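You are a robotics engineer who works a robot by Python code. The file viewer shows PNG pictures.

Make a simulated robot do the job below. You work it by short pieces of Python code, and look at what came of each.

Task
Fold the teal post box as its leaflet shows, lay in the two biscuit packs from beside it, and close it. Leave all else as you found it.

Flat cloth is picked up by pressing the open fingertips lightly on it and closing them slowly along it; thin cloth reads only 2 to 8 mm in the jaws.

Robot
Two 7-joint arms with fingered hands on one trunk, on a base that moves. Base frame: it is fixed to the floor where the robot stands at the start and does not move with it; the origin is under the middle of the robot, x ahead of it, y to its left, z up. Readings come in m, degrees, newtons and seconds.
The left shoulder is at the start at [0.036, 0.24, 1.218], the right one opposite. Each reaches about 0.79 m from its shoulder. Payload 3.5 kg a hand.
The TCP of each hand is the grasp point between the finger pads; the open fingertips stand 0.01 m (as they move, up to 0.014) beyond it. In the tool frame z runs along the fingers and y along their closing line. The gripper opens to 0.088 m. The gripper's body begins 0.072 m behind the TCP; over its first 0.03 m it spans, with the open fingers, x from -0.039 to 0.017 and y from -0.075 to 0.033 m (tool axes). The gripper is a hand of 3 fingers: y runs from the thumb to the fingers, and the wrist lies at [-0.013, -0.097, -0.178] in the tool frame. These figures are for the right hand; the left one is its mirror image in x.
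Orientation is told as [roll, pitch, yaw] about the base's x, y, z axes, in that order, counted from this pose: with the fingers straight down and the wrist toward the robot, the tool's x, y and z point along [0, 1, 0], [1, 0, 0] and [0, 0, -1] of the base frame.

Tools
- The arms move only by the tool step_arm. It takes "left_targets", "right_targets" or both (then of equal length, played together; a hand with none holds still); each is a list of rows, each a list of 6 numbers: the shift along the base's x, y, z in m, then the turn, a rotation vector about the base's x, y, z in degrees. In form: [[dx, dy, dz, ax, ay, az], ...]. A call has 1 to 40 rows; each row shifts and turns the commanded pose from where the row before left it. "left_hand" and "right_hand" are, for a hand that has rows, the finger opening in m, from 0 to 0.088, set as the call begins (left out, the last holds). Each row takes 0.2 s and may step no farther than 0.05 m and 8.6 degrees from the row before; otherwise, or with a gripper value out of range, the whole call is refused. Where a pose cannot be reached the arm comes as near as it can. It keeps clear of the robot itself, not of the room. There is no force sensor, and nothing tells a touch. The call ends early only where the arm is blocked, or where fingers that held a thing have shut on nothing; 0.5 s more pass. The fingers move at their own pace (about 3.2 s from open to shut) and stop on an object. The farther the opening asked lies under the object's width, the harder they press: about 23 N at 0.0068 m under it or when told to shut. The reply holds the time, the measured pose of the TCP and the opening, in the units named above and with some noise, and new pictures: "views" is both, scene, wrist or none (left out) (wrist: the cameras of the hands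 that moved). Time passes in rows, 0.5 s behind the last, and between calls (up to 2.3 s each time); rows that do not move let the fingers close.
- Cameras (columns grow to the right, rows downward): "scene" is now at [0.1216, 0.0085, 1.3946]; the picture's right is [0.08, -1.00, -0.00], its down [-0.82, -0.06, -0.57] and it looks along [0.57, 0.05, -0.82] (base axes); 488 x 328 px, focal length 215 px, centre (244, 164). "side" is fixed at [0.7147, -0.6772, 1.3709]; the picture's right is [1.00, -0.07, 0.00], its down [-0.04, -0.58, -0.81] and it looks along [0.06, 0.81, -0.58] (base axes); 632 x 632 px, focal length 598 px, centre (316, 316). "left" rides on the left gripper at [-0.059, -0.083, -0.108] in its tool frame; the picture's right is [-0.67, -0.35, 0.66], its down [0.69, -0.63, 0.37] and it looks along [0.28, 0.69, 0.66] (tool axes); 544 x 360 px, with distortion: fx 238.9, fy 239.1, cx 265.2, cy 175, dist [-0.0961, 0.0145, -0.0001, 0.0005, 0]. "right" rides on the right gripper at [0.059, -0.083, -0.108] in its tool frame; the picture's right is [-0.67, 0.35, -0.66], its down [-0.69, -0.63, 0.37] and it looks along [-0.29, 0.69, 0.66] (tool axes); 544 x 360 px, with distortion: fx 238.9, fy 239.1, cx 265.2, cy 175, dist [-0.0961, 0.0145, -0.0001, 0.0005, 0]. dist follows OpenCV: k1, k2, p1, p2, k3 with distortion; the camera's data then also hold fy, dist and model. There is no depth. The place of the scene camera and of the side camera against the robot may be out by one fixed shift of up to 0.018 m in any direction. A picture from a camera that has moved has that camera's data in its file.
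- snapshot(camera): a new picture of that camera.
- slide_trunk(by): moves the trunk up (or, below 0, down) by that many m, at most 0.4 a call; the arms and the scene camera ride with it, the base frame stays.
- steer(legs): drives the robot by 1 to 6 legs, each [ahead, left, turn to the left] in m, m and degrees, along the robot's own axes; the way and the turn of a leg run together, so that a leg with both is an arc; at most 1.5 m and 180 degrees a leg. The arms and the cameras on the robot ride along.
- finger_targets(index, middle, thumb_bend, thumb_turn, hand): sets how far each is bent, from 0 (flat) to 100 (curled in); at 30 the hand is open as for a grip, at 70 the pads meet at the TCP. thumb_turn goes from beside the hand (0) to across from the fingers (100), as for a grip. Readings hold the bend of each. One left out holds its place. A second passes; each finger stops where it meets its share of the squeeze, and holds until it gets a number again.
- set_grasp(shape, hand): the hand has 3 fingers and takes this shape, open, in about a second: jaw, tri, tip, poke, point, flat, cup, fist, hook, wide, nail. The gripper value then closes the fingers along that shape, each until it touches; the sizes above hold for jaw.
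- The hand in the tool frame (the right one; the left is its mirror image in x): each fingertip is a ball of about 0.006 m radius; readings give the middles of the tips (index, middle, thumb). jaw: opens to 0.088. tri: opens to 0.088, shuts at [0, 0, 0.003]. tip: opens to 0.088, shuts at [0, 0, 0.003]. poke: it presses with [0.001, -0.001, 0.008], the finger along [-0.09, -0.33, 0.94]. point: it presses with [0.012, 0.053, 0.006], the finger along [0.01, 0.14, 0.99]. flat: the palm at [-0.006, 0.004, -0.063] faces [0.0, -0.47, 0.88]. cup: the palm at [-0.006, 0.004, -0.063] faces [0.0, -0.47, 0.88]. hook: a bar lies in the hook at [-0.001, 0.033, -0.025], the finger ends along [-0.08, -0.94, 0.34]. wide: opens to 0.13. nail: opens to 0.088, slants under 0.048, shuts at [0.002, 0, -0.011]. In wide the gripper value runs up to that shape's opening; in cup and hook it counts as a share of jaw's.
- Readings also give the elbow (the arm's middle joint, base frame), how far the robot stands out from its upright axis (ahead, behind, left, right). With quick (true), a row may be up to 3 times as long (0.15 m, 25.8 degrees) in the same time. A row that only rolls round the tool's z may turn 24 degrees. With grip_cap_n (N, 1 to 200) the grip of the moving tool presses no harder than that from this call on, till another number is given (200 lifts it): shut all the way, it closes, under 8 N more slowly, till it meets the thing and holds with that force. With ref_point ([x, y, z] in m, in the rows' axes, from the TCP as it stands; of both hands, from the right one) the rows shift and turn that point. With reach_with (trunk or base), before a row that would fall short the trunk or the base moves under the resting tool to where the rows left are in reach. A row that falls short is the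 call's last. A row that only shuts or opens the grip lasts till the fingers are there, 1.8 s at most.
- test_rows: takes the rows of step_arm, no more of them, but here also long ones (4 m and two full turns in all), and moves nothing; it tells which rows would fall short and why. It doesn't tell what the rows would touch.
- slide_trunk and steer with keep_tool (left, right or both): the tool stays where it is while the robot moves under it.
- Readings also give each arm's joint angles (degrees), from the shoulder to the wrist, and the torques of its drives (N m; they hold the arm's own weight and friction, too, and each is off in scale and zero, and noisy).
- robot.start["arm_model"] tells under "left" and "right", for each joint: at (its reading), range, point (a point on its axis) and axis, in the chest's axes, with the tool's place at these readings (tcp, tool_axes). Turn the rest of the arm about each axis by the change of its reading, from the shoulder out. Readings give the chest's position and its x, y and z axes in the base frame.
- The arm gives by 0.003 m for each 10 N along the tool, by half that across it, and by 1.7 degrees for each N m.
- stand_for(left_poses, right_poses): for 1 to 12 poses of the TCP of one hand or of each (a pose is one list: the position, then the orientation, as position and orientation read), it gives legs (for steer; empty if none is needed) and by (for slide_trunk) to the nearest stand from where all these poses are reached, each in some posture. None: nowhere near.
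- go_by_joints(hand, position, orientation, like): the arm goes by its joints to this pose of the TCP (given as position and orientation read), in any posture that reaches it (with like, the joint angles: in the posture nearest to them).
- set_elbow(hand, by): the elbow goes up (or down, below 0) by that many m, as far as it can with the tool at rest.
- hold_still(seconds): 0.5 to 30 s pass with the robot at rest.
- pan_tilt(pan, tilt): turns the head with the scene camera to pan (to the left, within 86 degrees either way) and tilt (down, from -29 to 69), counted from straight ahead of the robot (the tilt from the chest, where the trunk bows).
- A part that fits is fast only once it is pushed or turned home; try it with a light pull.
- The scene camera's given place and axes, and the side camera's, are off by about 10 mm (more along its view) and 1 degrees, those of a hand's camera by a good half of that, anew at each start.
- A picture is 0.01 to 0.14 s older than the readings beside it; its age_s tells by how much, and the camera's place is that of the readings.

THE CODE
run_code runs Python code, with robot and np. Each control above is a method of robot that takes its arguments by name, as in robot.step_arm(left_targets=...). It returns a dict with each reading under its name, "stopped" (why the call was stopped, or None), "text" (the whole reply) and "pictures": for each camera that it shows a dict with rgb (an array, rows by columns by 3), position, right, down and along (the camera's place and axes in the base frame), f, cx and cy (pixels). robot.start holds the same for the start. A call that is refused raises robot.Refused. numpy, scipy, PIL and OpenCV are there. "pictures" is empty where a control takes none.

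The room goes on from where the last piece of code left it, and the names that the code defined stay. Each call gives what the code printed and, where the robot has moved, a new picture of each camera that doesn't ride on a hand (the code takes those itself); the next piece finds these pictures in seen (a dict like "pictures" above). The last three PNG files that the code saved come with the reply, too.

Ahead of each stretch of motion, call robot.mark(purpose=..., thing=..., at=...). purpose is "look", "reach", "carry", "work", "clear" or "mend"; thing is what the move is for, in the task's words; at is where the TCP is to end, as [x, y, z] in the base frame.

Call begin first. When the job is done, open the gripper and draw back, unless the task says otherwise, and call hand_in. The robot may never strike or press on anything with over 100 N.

Request:
begin()

```text
The code runs in /workdir/runs/start0.
time: 0.0
left_position: [0.4388, 0.3033, 0.9585]
left_orientation: [0.0, 0.1, 0.0]
left_width: 0.0875
left_shape: jaw
left_bend: [30.0, 30.0, 30.0, 97.0]
left_fingertips: [[-0.0052, 0.049, 0.0025], [0.0087, 0.0505, 0.0027], [0.0003, -0.0501, 0.0014]]
left_joint angles: [14.6, 22.8, 7.6, 124.6, 63.1, -121.2, 51.7]
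left_joint torques: [7.9, 4.7, 2.02, 3.69, -0.03, 0.23, -0.05]
left_elbow: [0.1189, 0.3534, 0.9517]
right_position: [0.4546, -0.1052, 0.957]
right_orientation: [-0.1, 0.1, 0.0]
right_width: 0.0878
right_shape: jaw
right_bend: [30.0, 30.0, 30.0, 97.0]
right_fingertips: [[0.0059, 0.0491, 0.0017], [-0.009, 0.05, 0.0031], [0.0002, -0.0501, 0.0003]]
right_joint angles: [22.8, -7.0, -12.1, 118.3, 30.6, -126.3, 57.1]
right_joint torques: [7.67, -2.17, -0.38, 3.54, 0.01, 0.21, 0.17]
right_elbow: [0.1493, -0.1894, 0.9437]
trunk travel left (down, up): [-0.295, 0.159]
robot x, y, heading: [-0.0001, 0.0035, -0.1]
stands out: [0.519, 0.23, 0.42, 0.305]
chest position: [-0.0075, 0.0003, 1.2236]
chest axes: [[0.9975, -0.0001, -0.0707], [0.0, 1.0, -0.0008], [0.0707, 0.0008, 0.9975]]
head pan, tilt: [4.4, 51.4]
at 0 s; pictures: scene, side
```

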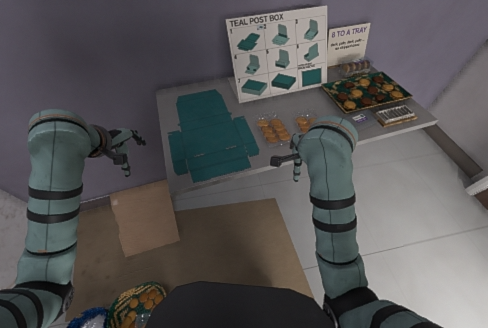

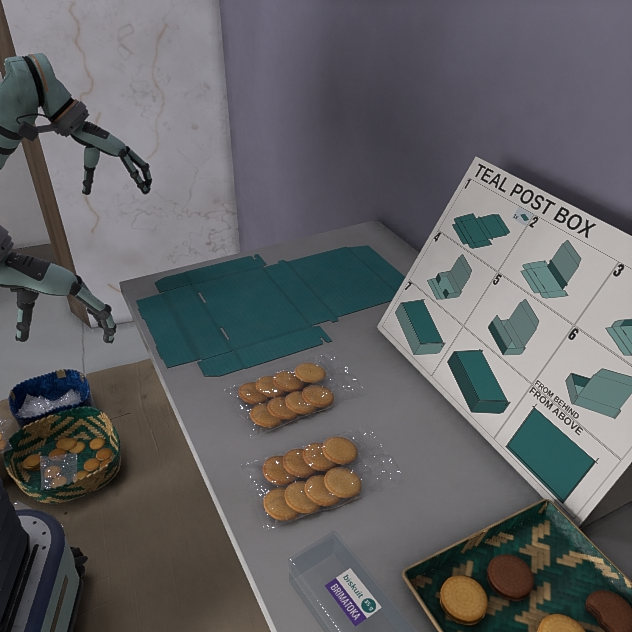

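```python
from PIL import Image
import cv2, json
S=robot.start
print(S.keys())
print(S['arm_model'])
def save(rgb,name,box=None,k=1):
    im=Image.fromarray(np.asarray(rgb).astype(np.uint8))
    if box: im=im.crop(box)
    if k!=1: im=im.resize((int(im.width*k),int(im.height*k)),Image.LANCZOS)
    im.save(name)
for c in ['scene','side']:
    print({k:v for k,v in S['pictures'][c].items() if k!='rgb'})
save(S['pictures']['scene']['rgb'],'a.png',(215,0,345,110),8)
save(S['pictures']['side']['rgb'],'b.png',(370,140,632,530),3.5)
save(S['pictures']['side']['rgb'],'c.png',(120,220,430,400),4.5)
```

```text
dict_keys(['stopped', 'text', 'time', 'left_position', 'left_orientation', 'left_width', 'left_shape', 'left_bend', 'left_fingertips', 'left_joint angles', 'left_joint torques', 'left_elbow', 'right_position', 'right_orientation', 'right_width', 'right_shape', 'right_bend', 'right_fingertips', 'right_joint angles', 'right_joint torques', 'right_elbow', 'trunk travel left (down, up)', 'robot x, y, heading', 'stands out', 'chest position', 'chest axes', 'head pan, tilt', 'pictures', 'arm_model'])
{'left': {'at': [14.55, 22.77, 7.59, 124.6, 63.09, -121.2, 51.74], 'range': [[-66.0, 170.0], [-23.0, 147.0], [-147.0, 147.0], [2.0, 144.0], [-164.0, 164.0], [-164.0, 164.0], [-172.0, 172.0]], 'point': [[0.0379, 0.172, -0.0028], [0.0429, 0.2392, -0.0021], [0.0657, 0.2734, -0.0826], [0.1463, 0.3545, -0.262], [0.2269, 0.3483, -0.2102], [0.352, 0.3142, -0.0654], [0.3882, 0.3143, -0.1069]], 'axis': [[0.0006, -0.9551, -0.2963], [0.9675, -0.0744, 0.2418], [-0.2517, -0.3783, 0.8908], [0.1528, -0.9244, -0.3494], [-0.6438, 0.1751, -0.7449], [-0.8411, -0.5363, -0.0707], [-0.6574, -0.0009, 0.7536]], 'slides': [False, False, False, False, False, False, False], 'tcp': [0.4614, 0.3017, -0.2359], 'tool_axes':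 [[-0.0002, 1.0, 0.001], [0.9974, 0.0001, 0.0715], [0.0715, 0.001, -0.9974]]}, 'right': {'at': [22.76, -6.99, -12.12, 118.35, 30.62, -126.28, 57.13], 'range': [[-66.0, 170.0], [-23.0, 147.0], [-147.0, 147.0], [2.0, 144.0], [-164.0, 164.0], [-164.0, 164.0], [-172.0, 172.0]], 'point': [[0.038, -0.174, -0.0031], [0.0457, -0.241, -0.0016], [0.0777, -0.228, -0.0851], [0.1775, -0.1886, -0.2688], [0.2529, -0.1612, -0.2161], [0.3686, -0.12, -0.0654], [0.4047, -0.12, -0.1069]], 'axis': [[-0.0005, -0.9556, 0.2947], [-0.9214, -0.1141, -0.3714], [0.3547, 0.1435, -0.9239], [0.3486, -0.9372, -0.0117], [0.5951, 0.2117, 0.7753], [0.8768, -0.4703, 0.1006], [0.657, 0.0001, -0.7539]], 'slides': [False, False, False, False, False, False, False], 'tcp': [0.4778, -0.1073, -0.2359], 'tool_axes': [[0.0003, 1.0, 0.0004], [0.9975, -0.0003, 0.071], [0.071, 0.0004, -0.9975]]}}
{'position': array([0.1216, 0.0085, 1.3946]), 'right': array([ 0.0763, -0.9971, -0.0046]), 'down': array([-0.8213, -0.0603, -0.5674]), 'along': array([ 0.5654,  0.0471, -0.8234]), 'f': 215.3, 'cx': 244.0, 'cy': 164.0, 'age_s': 0.03}
{'position': array([ 0.7147, -0.6772,  1.3709]), 'right': array([ 0.9973, -0.074 ,  0.    ]), 'down': array([-0.0431, -0.5814, -0.8125]), 'along': array([ 0.0601,  0.8103, -0.583 ]), 'f': 597.8, 'cx': 316.0, 'cy': 316.0, 'age_s': 0.104}
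at 0 s; pictures: a.png, b.png, c.png
```

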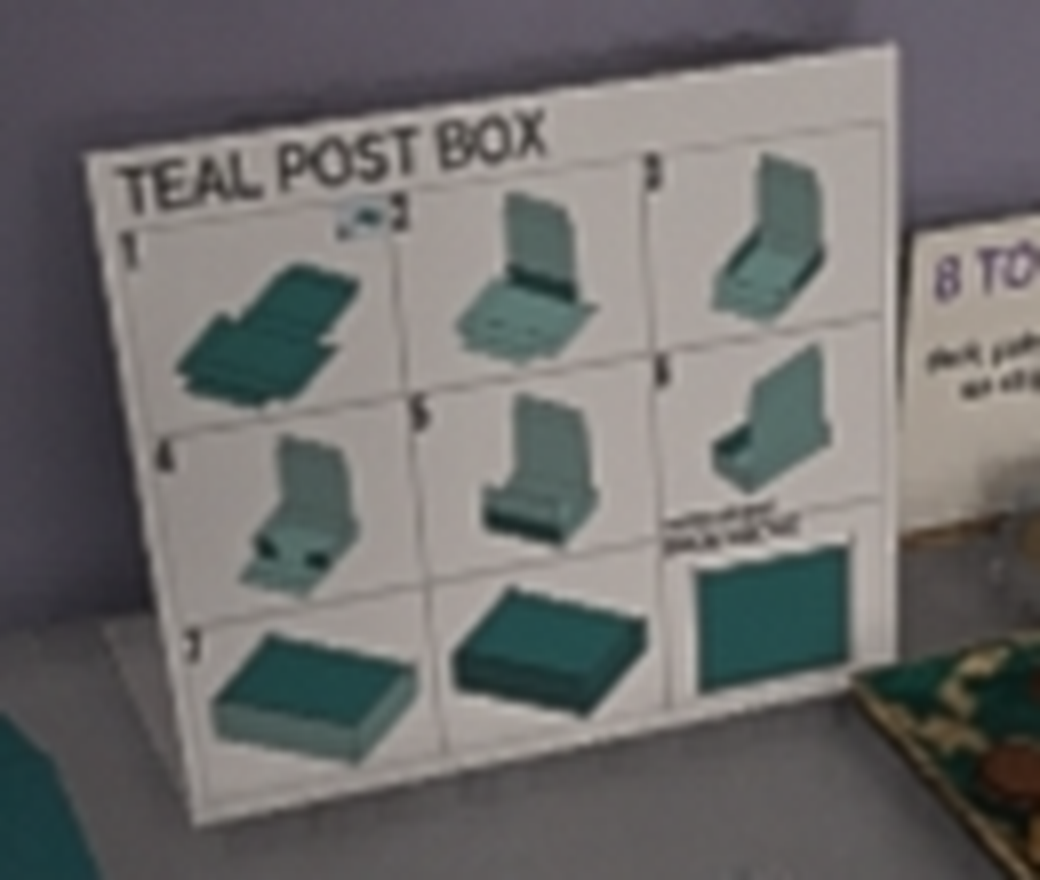

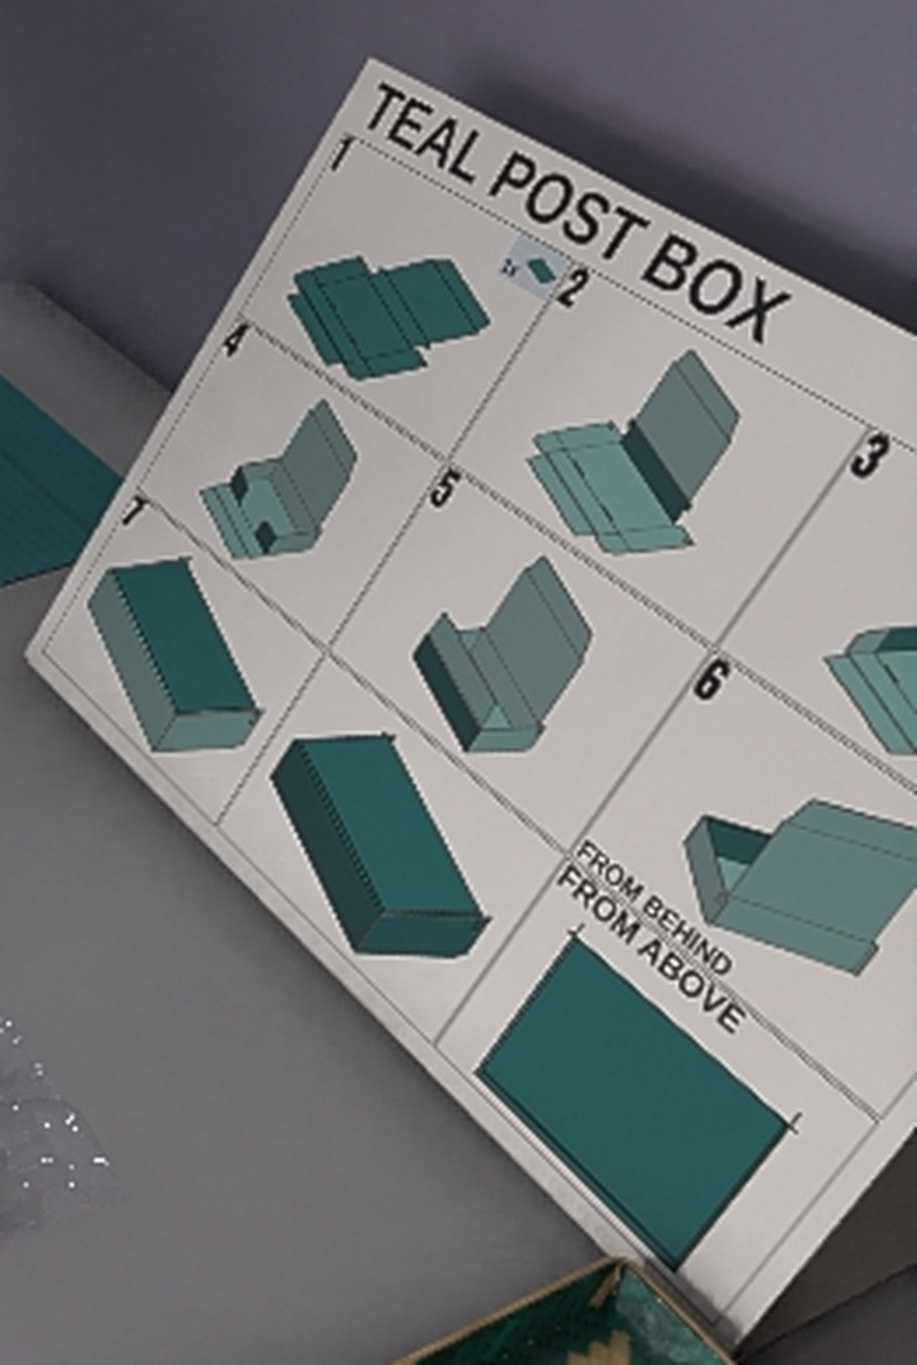

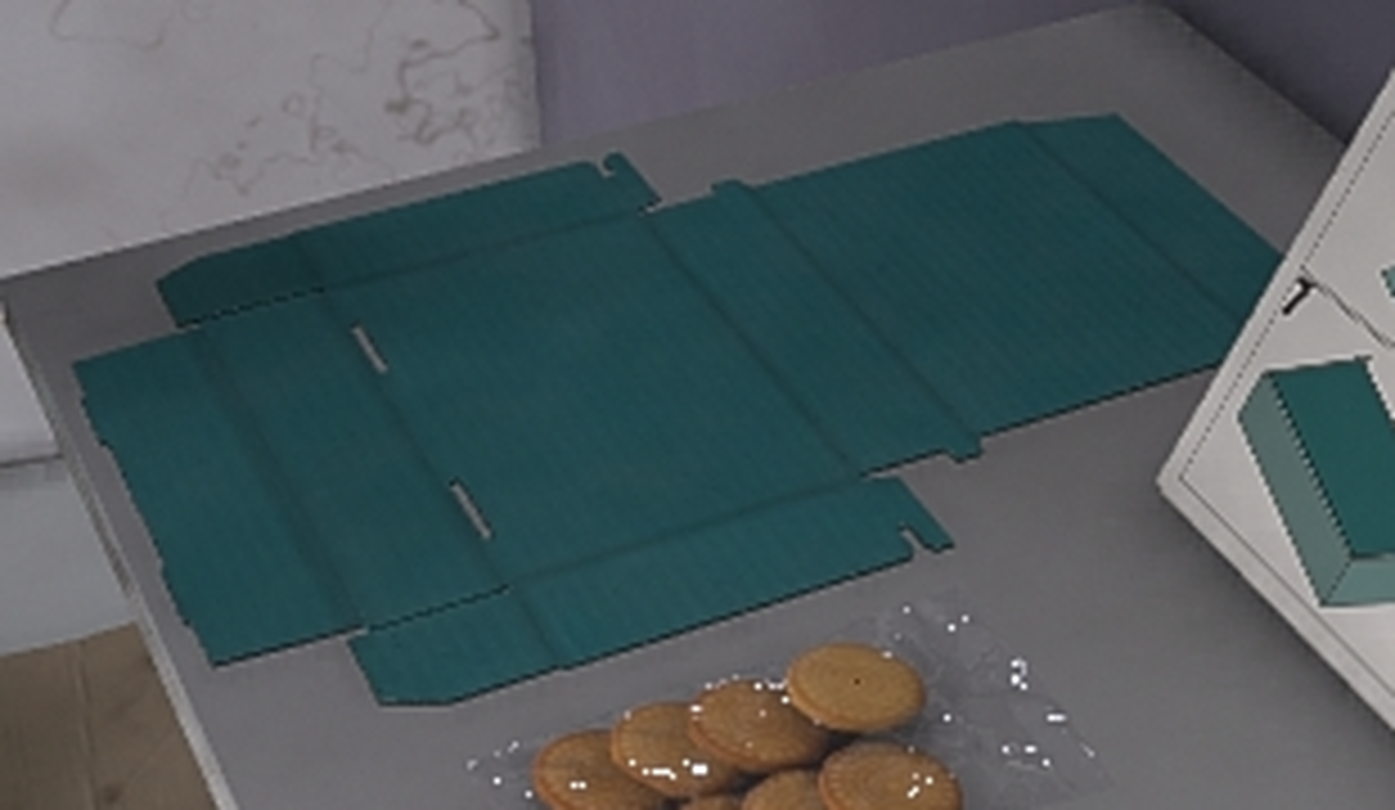

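```python
def avg(cam,n=8):
    ims=[];p=None
    for i in range(n):
        r=robot.snapshot(camera=cam); p=r['pictures'][cam]; ims.append(p['rgb'].astype(float))
    q=dict(p); q['rgb']=np.mean(ims,0); 
    return q
sc0=avg('scene'); sd0=avg('side')
L0=avg('left',2); R0=avg('right',2)
print({k:v for k,v in L0.items() if k!='rgb'})
print({k:v for k,v in R0.items() if k!='rgb'})
save(sc0['rgb'],'a.png',(150,70,320,200),8)
save(L0['rgb'],'b.png',None,2)
save(R0['rgb'],'c.png',None,2)
```

```text
{'position': array([0.3563, 0.2436, 1.0655]), 'right': array([-0.3508, -0.6701, -0.6541]), 'down': array([-0.6301,  0.6857, -0.3646]), 'along': array([ 0.6928,  0.2842, -0.6627]), 'f': 238.9, 'cx': 265.2, 'cy': 175.0, 'fy': 239.1, 'dist': array([-0.0961,  0.0145, -0.0001,  0.0005,  0.    ]), 'model': 'radial', 'age_s': 0.021}
{'position': array([ 0.3708, -0.0477,  1.065 ]), 'right': array([ 0.3491, -0.6688,  0.6564]), 'down': array([-0.63  , -0.6861, -0.364 ]), 'along': array([ 0.6937, -0.2865, -0.6609]), 'f': 238.9, 'cx': 265.2, 'cy': 175.0, 'fy': 239.1, 'dist': array([-0.0961,  0.0145, -0.0001,  0.0005,  0.    ]), 'model': 'radial', 'age_s': 0.037}
at 0 s; pictures: a.png, b.png, c.png
```

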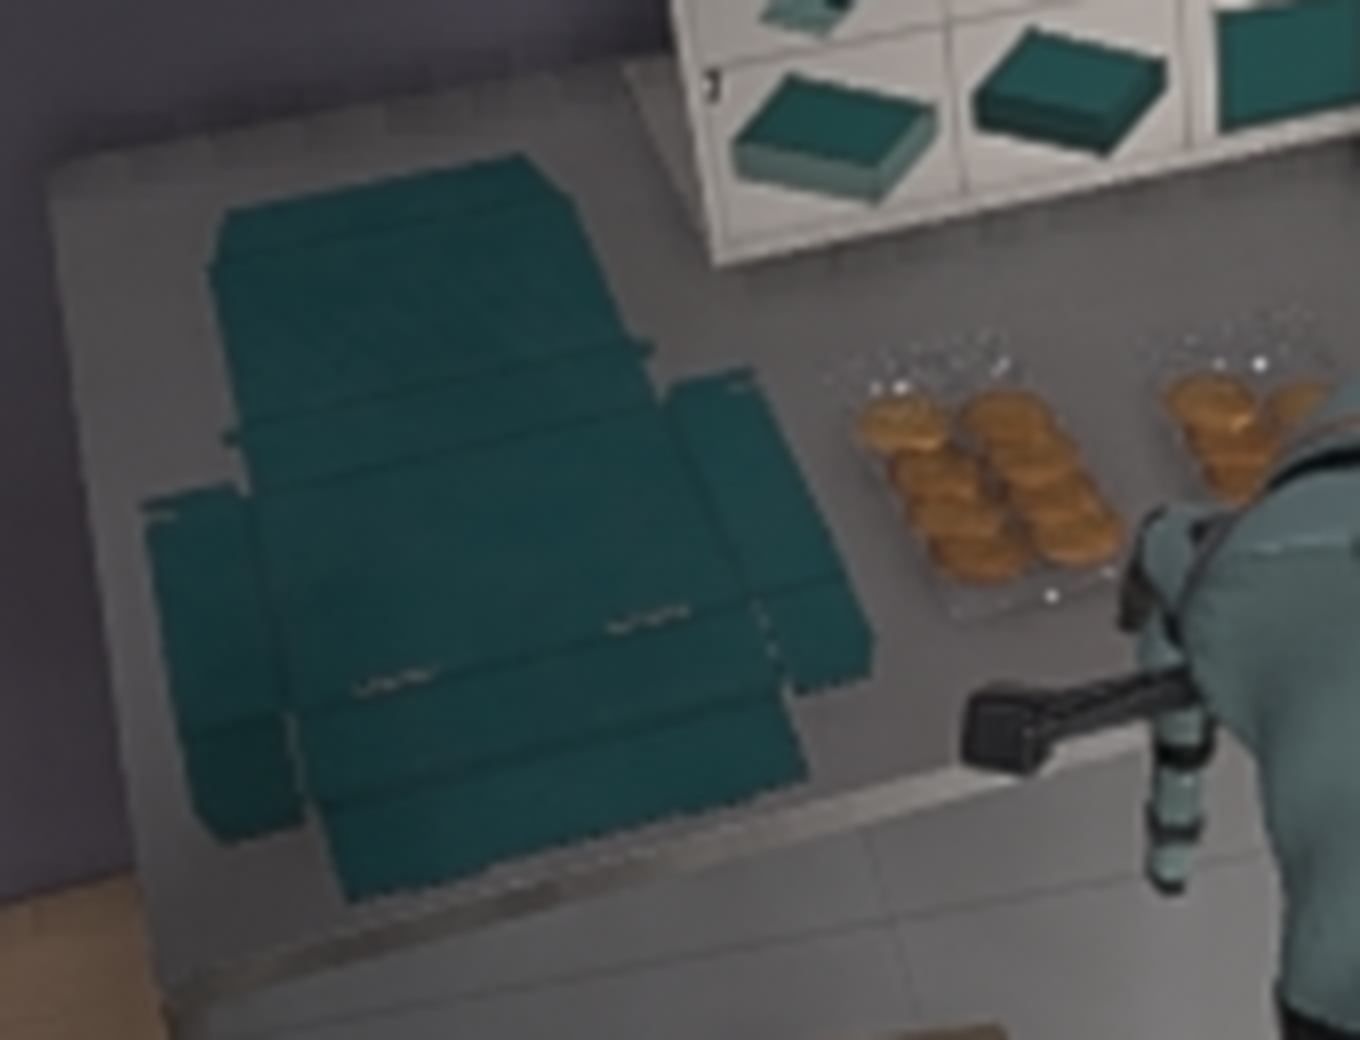

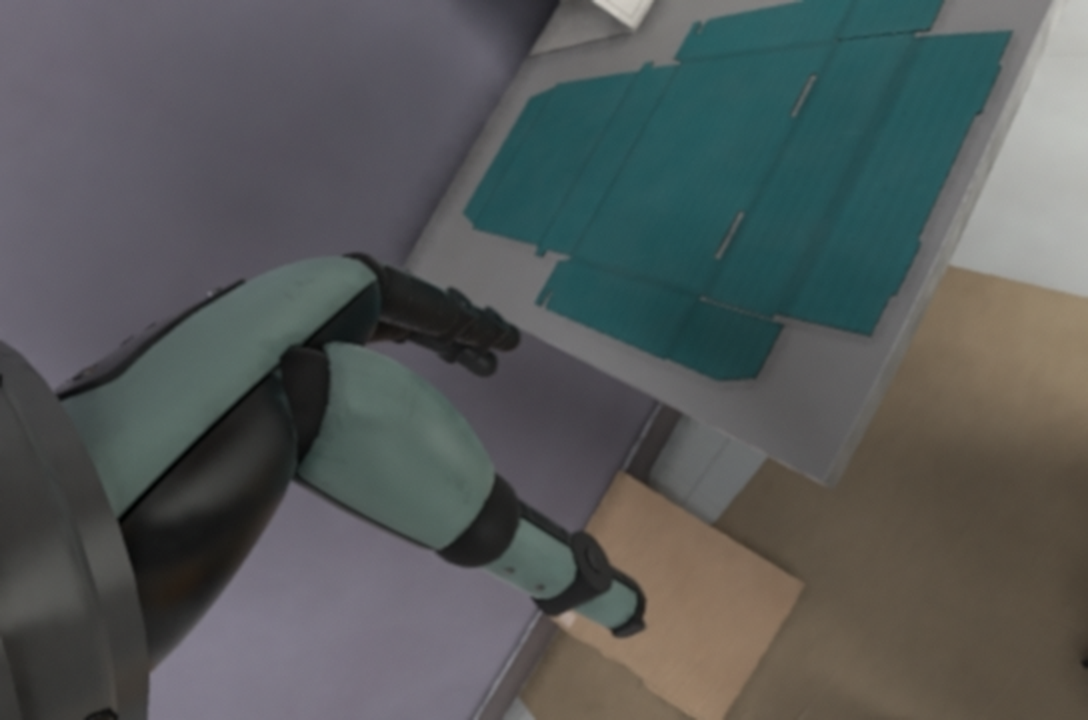

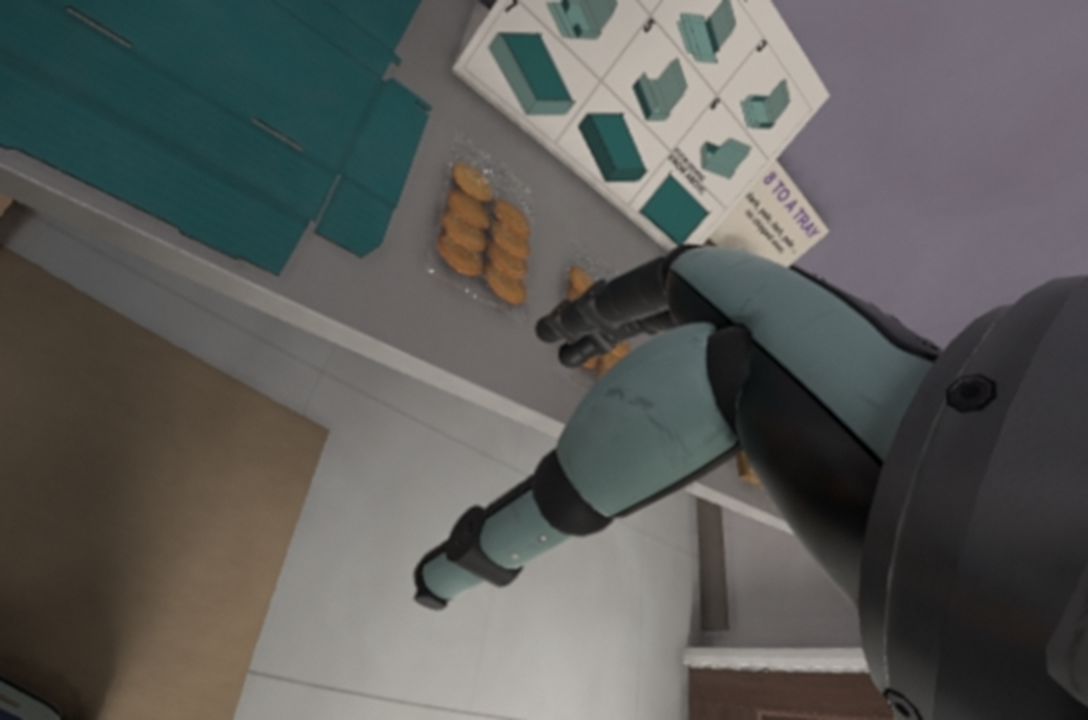

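```python
from scipy.spatial.transform import Rotation as Rot
from scipy.optimize import least_squares
np.set_printoptions(precision=4,suppress=True,linewidth=160)
def camR(c): return np.array([c['right'],c['down'],c['along']],float)
def proj(c,P):
    P=np.atleast_2d(np.array(P,float)); q=(P-np.array(c['position']))@camR(c).T
    x=q[:,0]/q[:,2]; y=q[:,1]/q[:,2]
    if 'dist' in c:
        k1,k2,p1,p2,k3=c['dist']; r2=x*x+y*y; d=1+k1*r2+k2*r2**2+k3*r2**3
        x,y=x*d+2*p1*x*y+p2*(r2+2*x*x), y*d+p1*(r2+2*y*y)+2*p2*x*y
    return np.stack([c['f']*x+c['cx'],c.get('fy',c['f'])*y+c['cy']],1)
def ray(c,u,v):
    x=(u-c['cx'])/c['f']; y=(v-c['cy'])/c.get('fy',c['f'])
    if 'dist' in c:
        k1,k2,p1,p2,k3=c['dist']; x0,y0=x,y
        for i in range(30):
            r2=x*x+y*y; d=1+k1*r2+k2*r2**2
            x=(x0-2*p1*x*y-p2*(r2+2*x*x))/d; y=(y0-p1*(r2+2*y*y)-2*p2*x*y)/d
    d=np.array([x,y,1])@camR(c); return np.array(c['position'],float),d/np.linalg.norm(d)
def onz(c,u,v,z):
    o,d=ray(c,u,v); return o+d*(z-o[2])/d[2]
def tri(obs):
    A=np.zeros((3,3));b=np.zeros(3)
    for c,u,v in obs:
        o,d=ray(c,u,v); M=np.eye(3)-np.outer(d,d); A+=M;b+=M@o
    p=np.linalg.solve(A,b)
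    return p,[np.round(proj(c,p)[0]-[u,v],1) for c,u,v in obs]
L0=avg('left',8); R0=avg('right',8)
# pixel coords (continuous, corner origin)
f_sc=lambda x,y:(150+x/8,70+y/8); f_sd=lambda x,y:(120+x/4.5,220+y/4.5); f_h=lambda x,y:(x/2,y/2)
pts={
'innerL':dict(sc=(347,903),sd=(72,362),L=(872,336)),
'innerR':dict(sc=(809,777),sd=(215,664),L=(1012,31),R=(279,274)),
'slotL_out':dict(sc=(352,688),sd=(356,326),L=(718,259),R=(66,8)),
'slotL_in':dict(sc=(437,671),sd=(385,372),L=(743,212),R=(131,46)),
'slotR_in':dict(sc=(606,629),sd=(455,482),L=(794,117),R=(251,119)),
'slotR_out':dict(sc=(692,608),sd=(490,538),L=(815,75),R=(302,150)),
'hookL':dict(sc=(140,501),sd=(620,152),L=(536,304)),
'hookR':dict(sc=(752,367),sd=(955,546),L=(696,22),R=(432,107)),
'tuckL':dict(sc=(225,211),sd=(1116,114),L=(464,214)),
'tuckR':dict(sc=(524,152),L=(531,98)),
'tableFL':dict(sc=(163,1000),L=(830,481)),
}
cams=dict(sc=(sc0,f_sc),sd=(sd0,f_sd),L=(L0,f_h),R=(R0,f_h))
for n,o in pts.items():
    print(n,*tri([(cams[k][0],*cams[k][1](*v)) for k,v in o.items()]))
    if 'L' in o and 'R' in o: print('   LR',*tri([(cams[k][0],*cams[k][1](*o[k])) for k in 'LR']))
```

```text
innerL [0.4612 0.1947 0.791 ] [array([ 2.2, -2.7]), array([-4.3,  1.1]), array([-4.5,  7.4])]
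innerR [0.5386 0.01   0.7924] [array([ 2.6, -3.4]), array([-5. ,  1.3]), array([-5.1,  7. ]), array([-5.5, -0.1])]
   LR [0.5383 0.0047 0.7983] [array([-1.1, -0.7]), array([-0.8,  0.9])]
slotL_out [0.5711 0.2132 0.7899] [array([ 2.8, -2.8]), array([-2. ,  1.2]), array([-2.5,  4.9]), array([-6.6, -1. ])]
   LR [0.5727 0.2064 0.7935] [array([-0.6, -0.6]), array([-0.7,  0.6])]
slotL_in [0.5843 0.1781 0.7908] [array([ 2.6, -3.2]), array([-2.5,  1.5]), array([-2.2,  4.8]), array([-6.2, -0.5])]
   LR [0.5863 0.1719 0.7944] [array([-0.6, -0.6]), array([-0.7,  0.7])]
slotR_in [0.6133 0.1051 0.7913] [array([ 2.8, -3.2]), array([-3.6,  1.6]), array([-2.6,  5.1]), array([-5.4, -0.8])]
   LR [0.6142 0.0987 0.7952] [array([-0.5, -0.5]), array([-0.5,  0.5])]
slotR_out [0.6274 0.0698 0.7917] [array([ 2.1, -3.1]), array([-3.7,  2. ]), array([-1.9,  4.3]), array([-4.4, -0.7])]
   LR [0.6285 0.0646 0.7949] [array([-0.4, -0.4]), array([-0.3,  0.4])]
hookL [0.6725 0.3405 0.7907] [array([ 1.7, -2.5]), array([-2.3,  1.2]), array([-0.6,  4.9])]
hookR [0.7886 0.0531 0.7919] [array([ 2.3, -3.2]), array([-3.6,  2. ]), array([-0.7,  3.4]), array([-3.7, -0.8])]
   LR [0.7918 0.0475 0.7942] [array([-0.1, -0.2]), array([-0.1,  0.1])]
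tuckL [0.8895 0.3554 0.7907] [array([ 1.2, -2.6]), array([-2.6,  1.8]), array([-0.2,  3.4])]
tuckR [0.9021 0.1955 0.8172] [array([-0.4, -0.5]), array([1.1, 0. ])]
tableFL [0.4123 0.258  0.7904] [array([ 2.1, -2.6]), array([ 2.3, 10.1])]
at 0 s; pictures: none, as the robot has not moved
```

```python
def rect(c,org,th,z,ur,vr,res=0.0005,gain=1.6,grid=0.02):
    # u: along blank (away from robot), v: to the left.  picture: up=+u, left=+v
    eu=np.array([np.cos(th),np.sin(th),0]); ev=np.array([-np.sin(th),np.cos(th),0])
    us=np.arange(ur[1],ur[0],-res); vs=np.arange(vr[1],vr[0],-res)
    V,U=np.meshgrid(vs,us)
    P=np.array([org[0],org[1],z])+U[...,None]*eu+V[...,None]*ev
    q=proj(c,P.reshape(-1,3)).reshape(len(us),len(vs),2).astype(np.float32)-0.5
    im=cv2.remap(np.clip(np.asarray(c['rgb'],float)*gain,0,255).astype(np.uint8),q[...,0],q[...,1],cv2.INTER_CUBIC)
    if grid:
        for u in np.arange(np.ceil(ur[0]/grid)*grid,ur[1],grid):
            y=int(round((ur[1]-u)/res)); cv2.line(im,(0,y),(12,y),(255,255,0),1); cv2.putText(im,'%d'%round(u*1000),(14,y+4),0,0.4,(255,255,0),1)
            for v in np.arange(np.ceil(vr[0]/grid)*grid,vr[1],grid):
                x=int(round((vr[1]-v)/res)); cv2.circle(im,(x,y),1,(255,255,0),-1)
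        for v in np.arange(np.ceil(vr[0]/grid)*grid,vr[1],grid):
            x=int(round((vr[1]-v)/res)); cv2.line(im,(x,0),(x,10),(255,255,0),1); cv2.putText(im,'%d'%round(v*1000),(x-14,22),0,0.35,(255,255,0),1)
    return im
th0=np.radians(21.5)
save(rect(sd0,(0.6,0.138),th0,0.792,(-0.16,0.46),(-0.2,0.2)),'a.png')
save(rect(L0,(0.6,0.138),th0,0.792,(-0.16,0.46),(-0.2,0.2)),'b.png')
save(rect(R0,(0.6,0.138),th0,0.792,(-0.16,0.3),(-0.4,0.2)),'c.png')
```

```text
at 0 s; pictures: a.png, b.png, c.png
```

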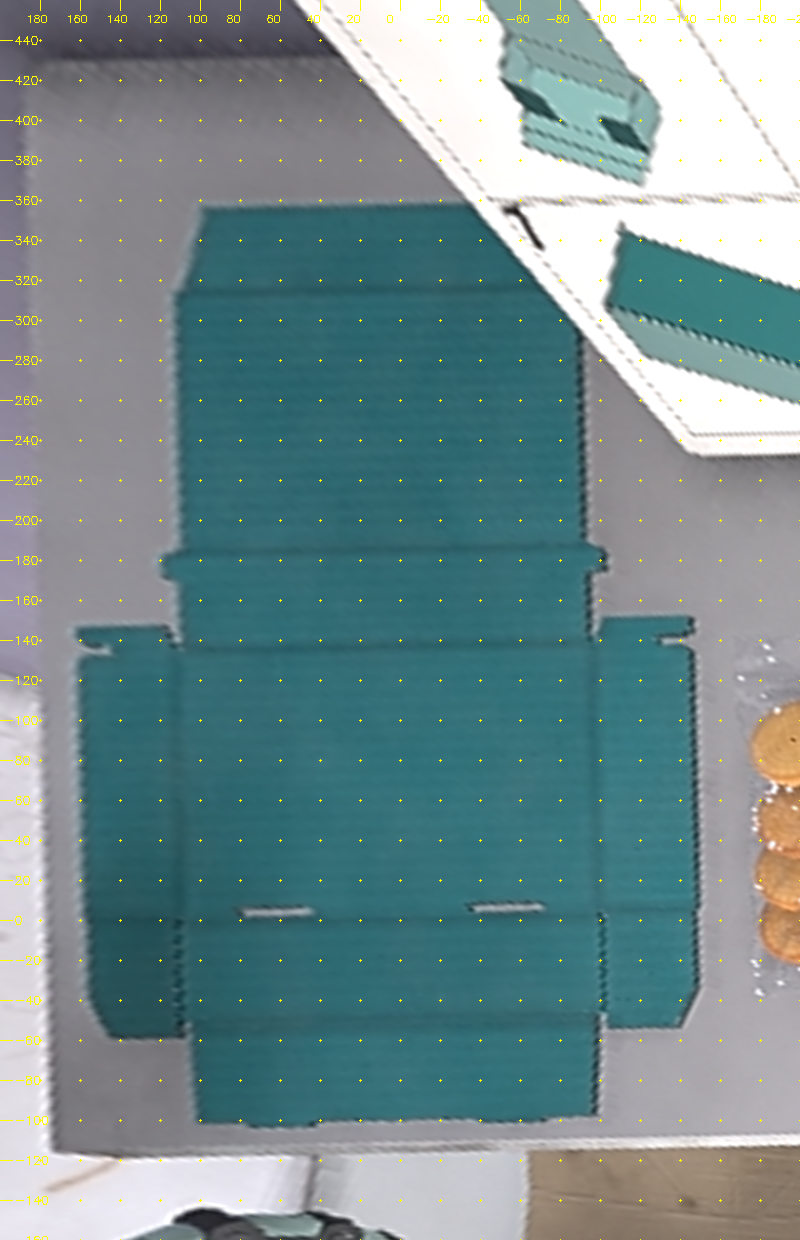

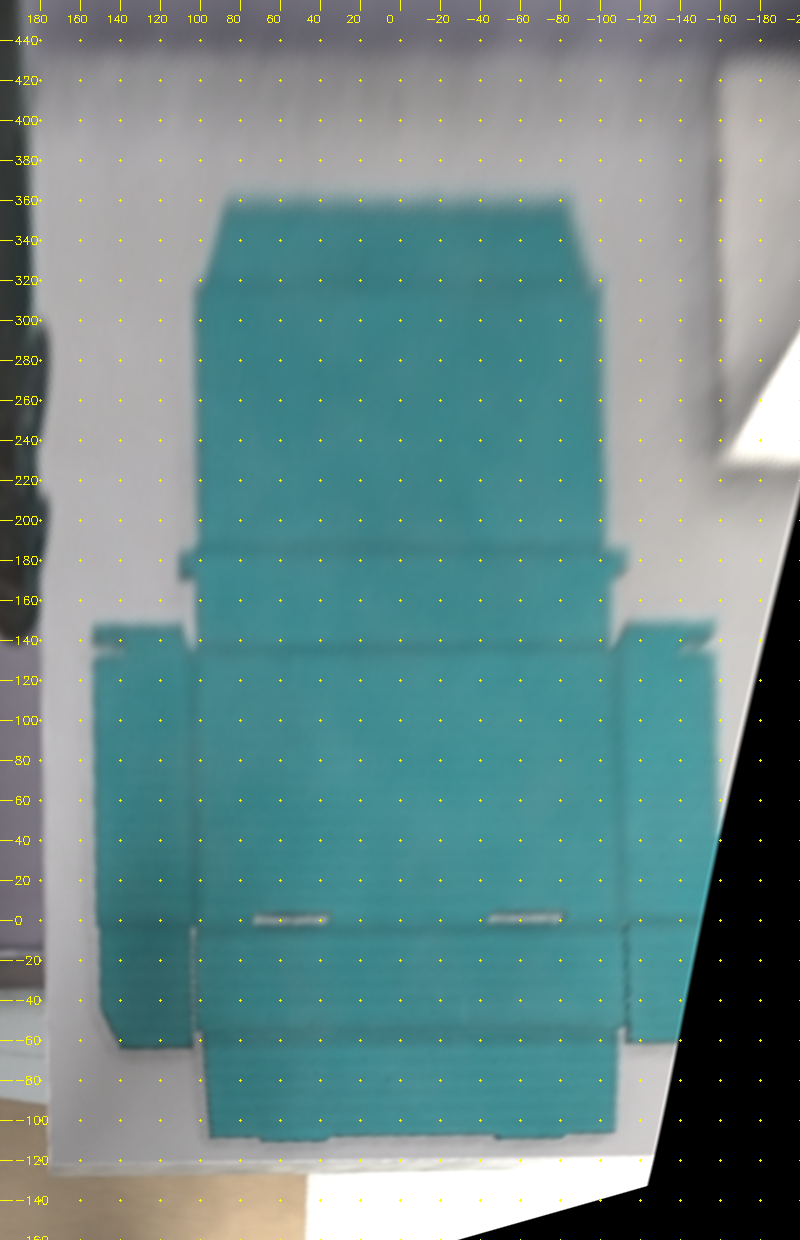

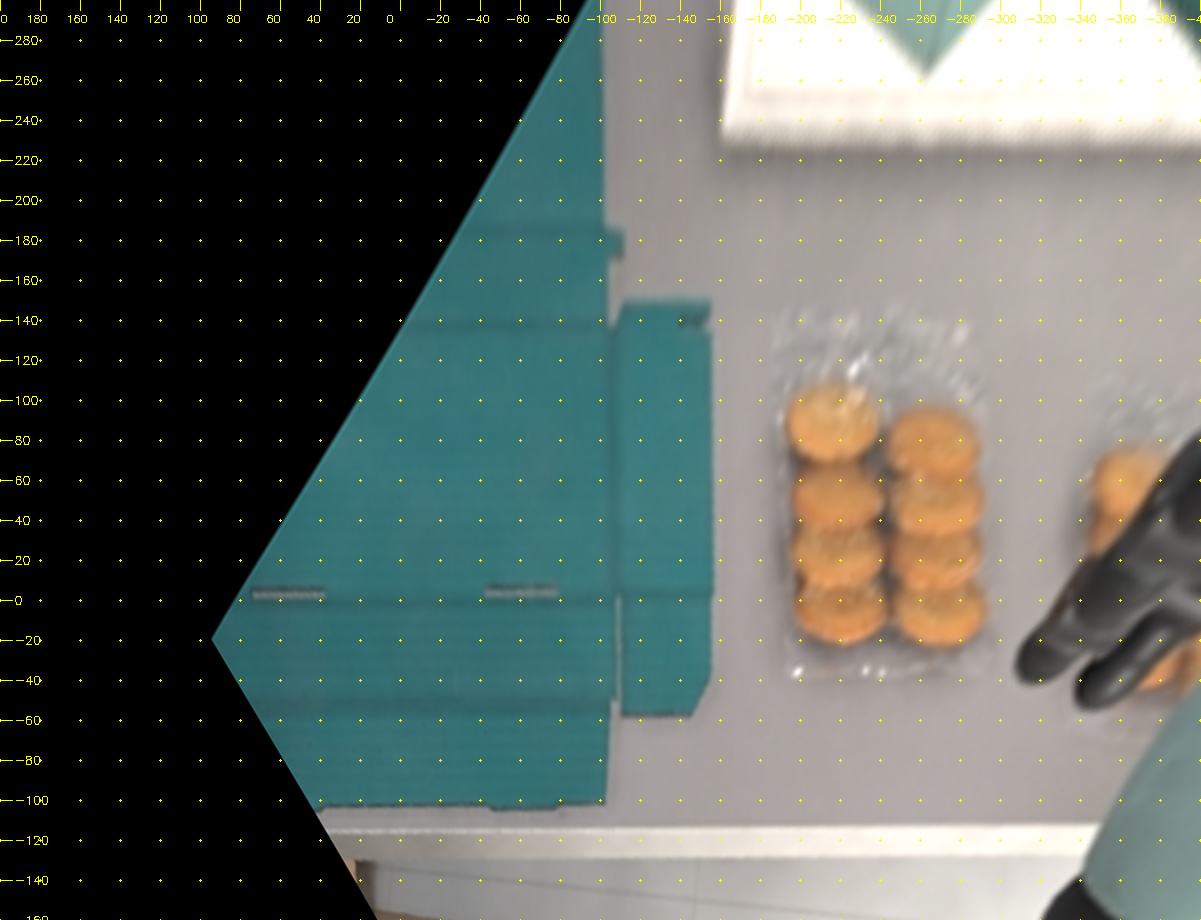

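```python
def crop(rgb,box,k,g=1.0,gam=1.0):
    a=np.clip((np.asarray(rgb,float)/255*g),0,1)**gam*255
    im=Image.fromarray(a.astype(np.uint8)).crop(box); return im.resize((int(im.width*k),int(im.height*k)),Image.BICUBIC)
def mosaic(ims,name,cols=2):
    w=max(i.width for i in ims);h=max(i.height for i in ims); rows=(len(ims)+cols-1)//cols
    M=Image.new('RGB',(w*cols,h*rows))
    for n,i in enumerate(ims): M.paste(i,((n%cols)*w,(n//cols)*h))
    M.save(name)
mosaic([crop(L0['rgb'],(265,260,335,330),8,1.5,.7),crop(R0['rgb'],(195,245,265,315),8,1.5,.7),crop(L0['rgb'],(200,130,270,200),8,1.5,.7),crop(R0['rgb'],(258,128,328,198),8,1.5,.7)],'a.png')
mosaic([crop(sd0['rgb'],(0,50,170,210),4,1.2,.8),crop(sd0['rgb'],(0,210,170,370),4,1.2,.8),crop(sd0['rgb'],(75,130,160,205),8,1.2,.8),crop(sd0['rgb'],(5,280,125,355),5.6,1.2,.8)],'b.png')
# leaflet rectified from side + right + scene
def warp(rgb,src,size=(1000,800)):
    H=cv2.getPerspectiveTransform(np.float32(src),np.float32([[0,0],[size[0],0],[size[0],size[1]],[0,size[1]]]))
    return cv2.warpPerspective(np.asarray(rgb).astype(np.uint8),H,size,flags=cv2.INTER_CUBIC)
g=lambda x,y:(370+x/3.5,140+y/3.5)
src=np.float32([g(345,132),g(865,427),g(436,1047),g(44,655)]); dst=np.float32([[30,100],[830,100],[830,1120],[30,1120]])
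H=cv2.getPerspectiveTransform(src-0.5,dst)
save(cv2.warpPerspective(sd0['rgb'].astype(np.uint8),H,(1260,1150),flags=cv2.INTER_CUBIC),'c.png')
```

```text
at 0 s; pictures: a.png, b.png, c.png
```

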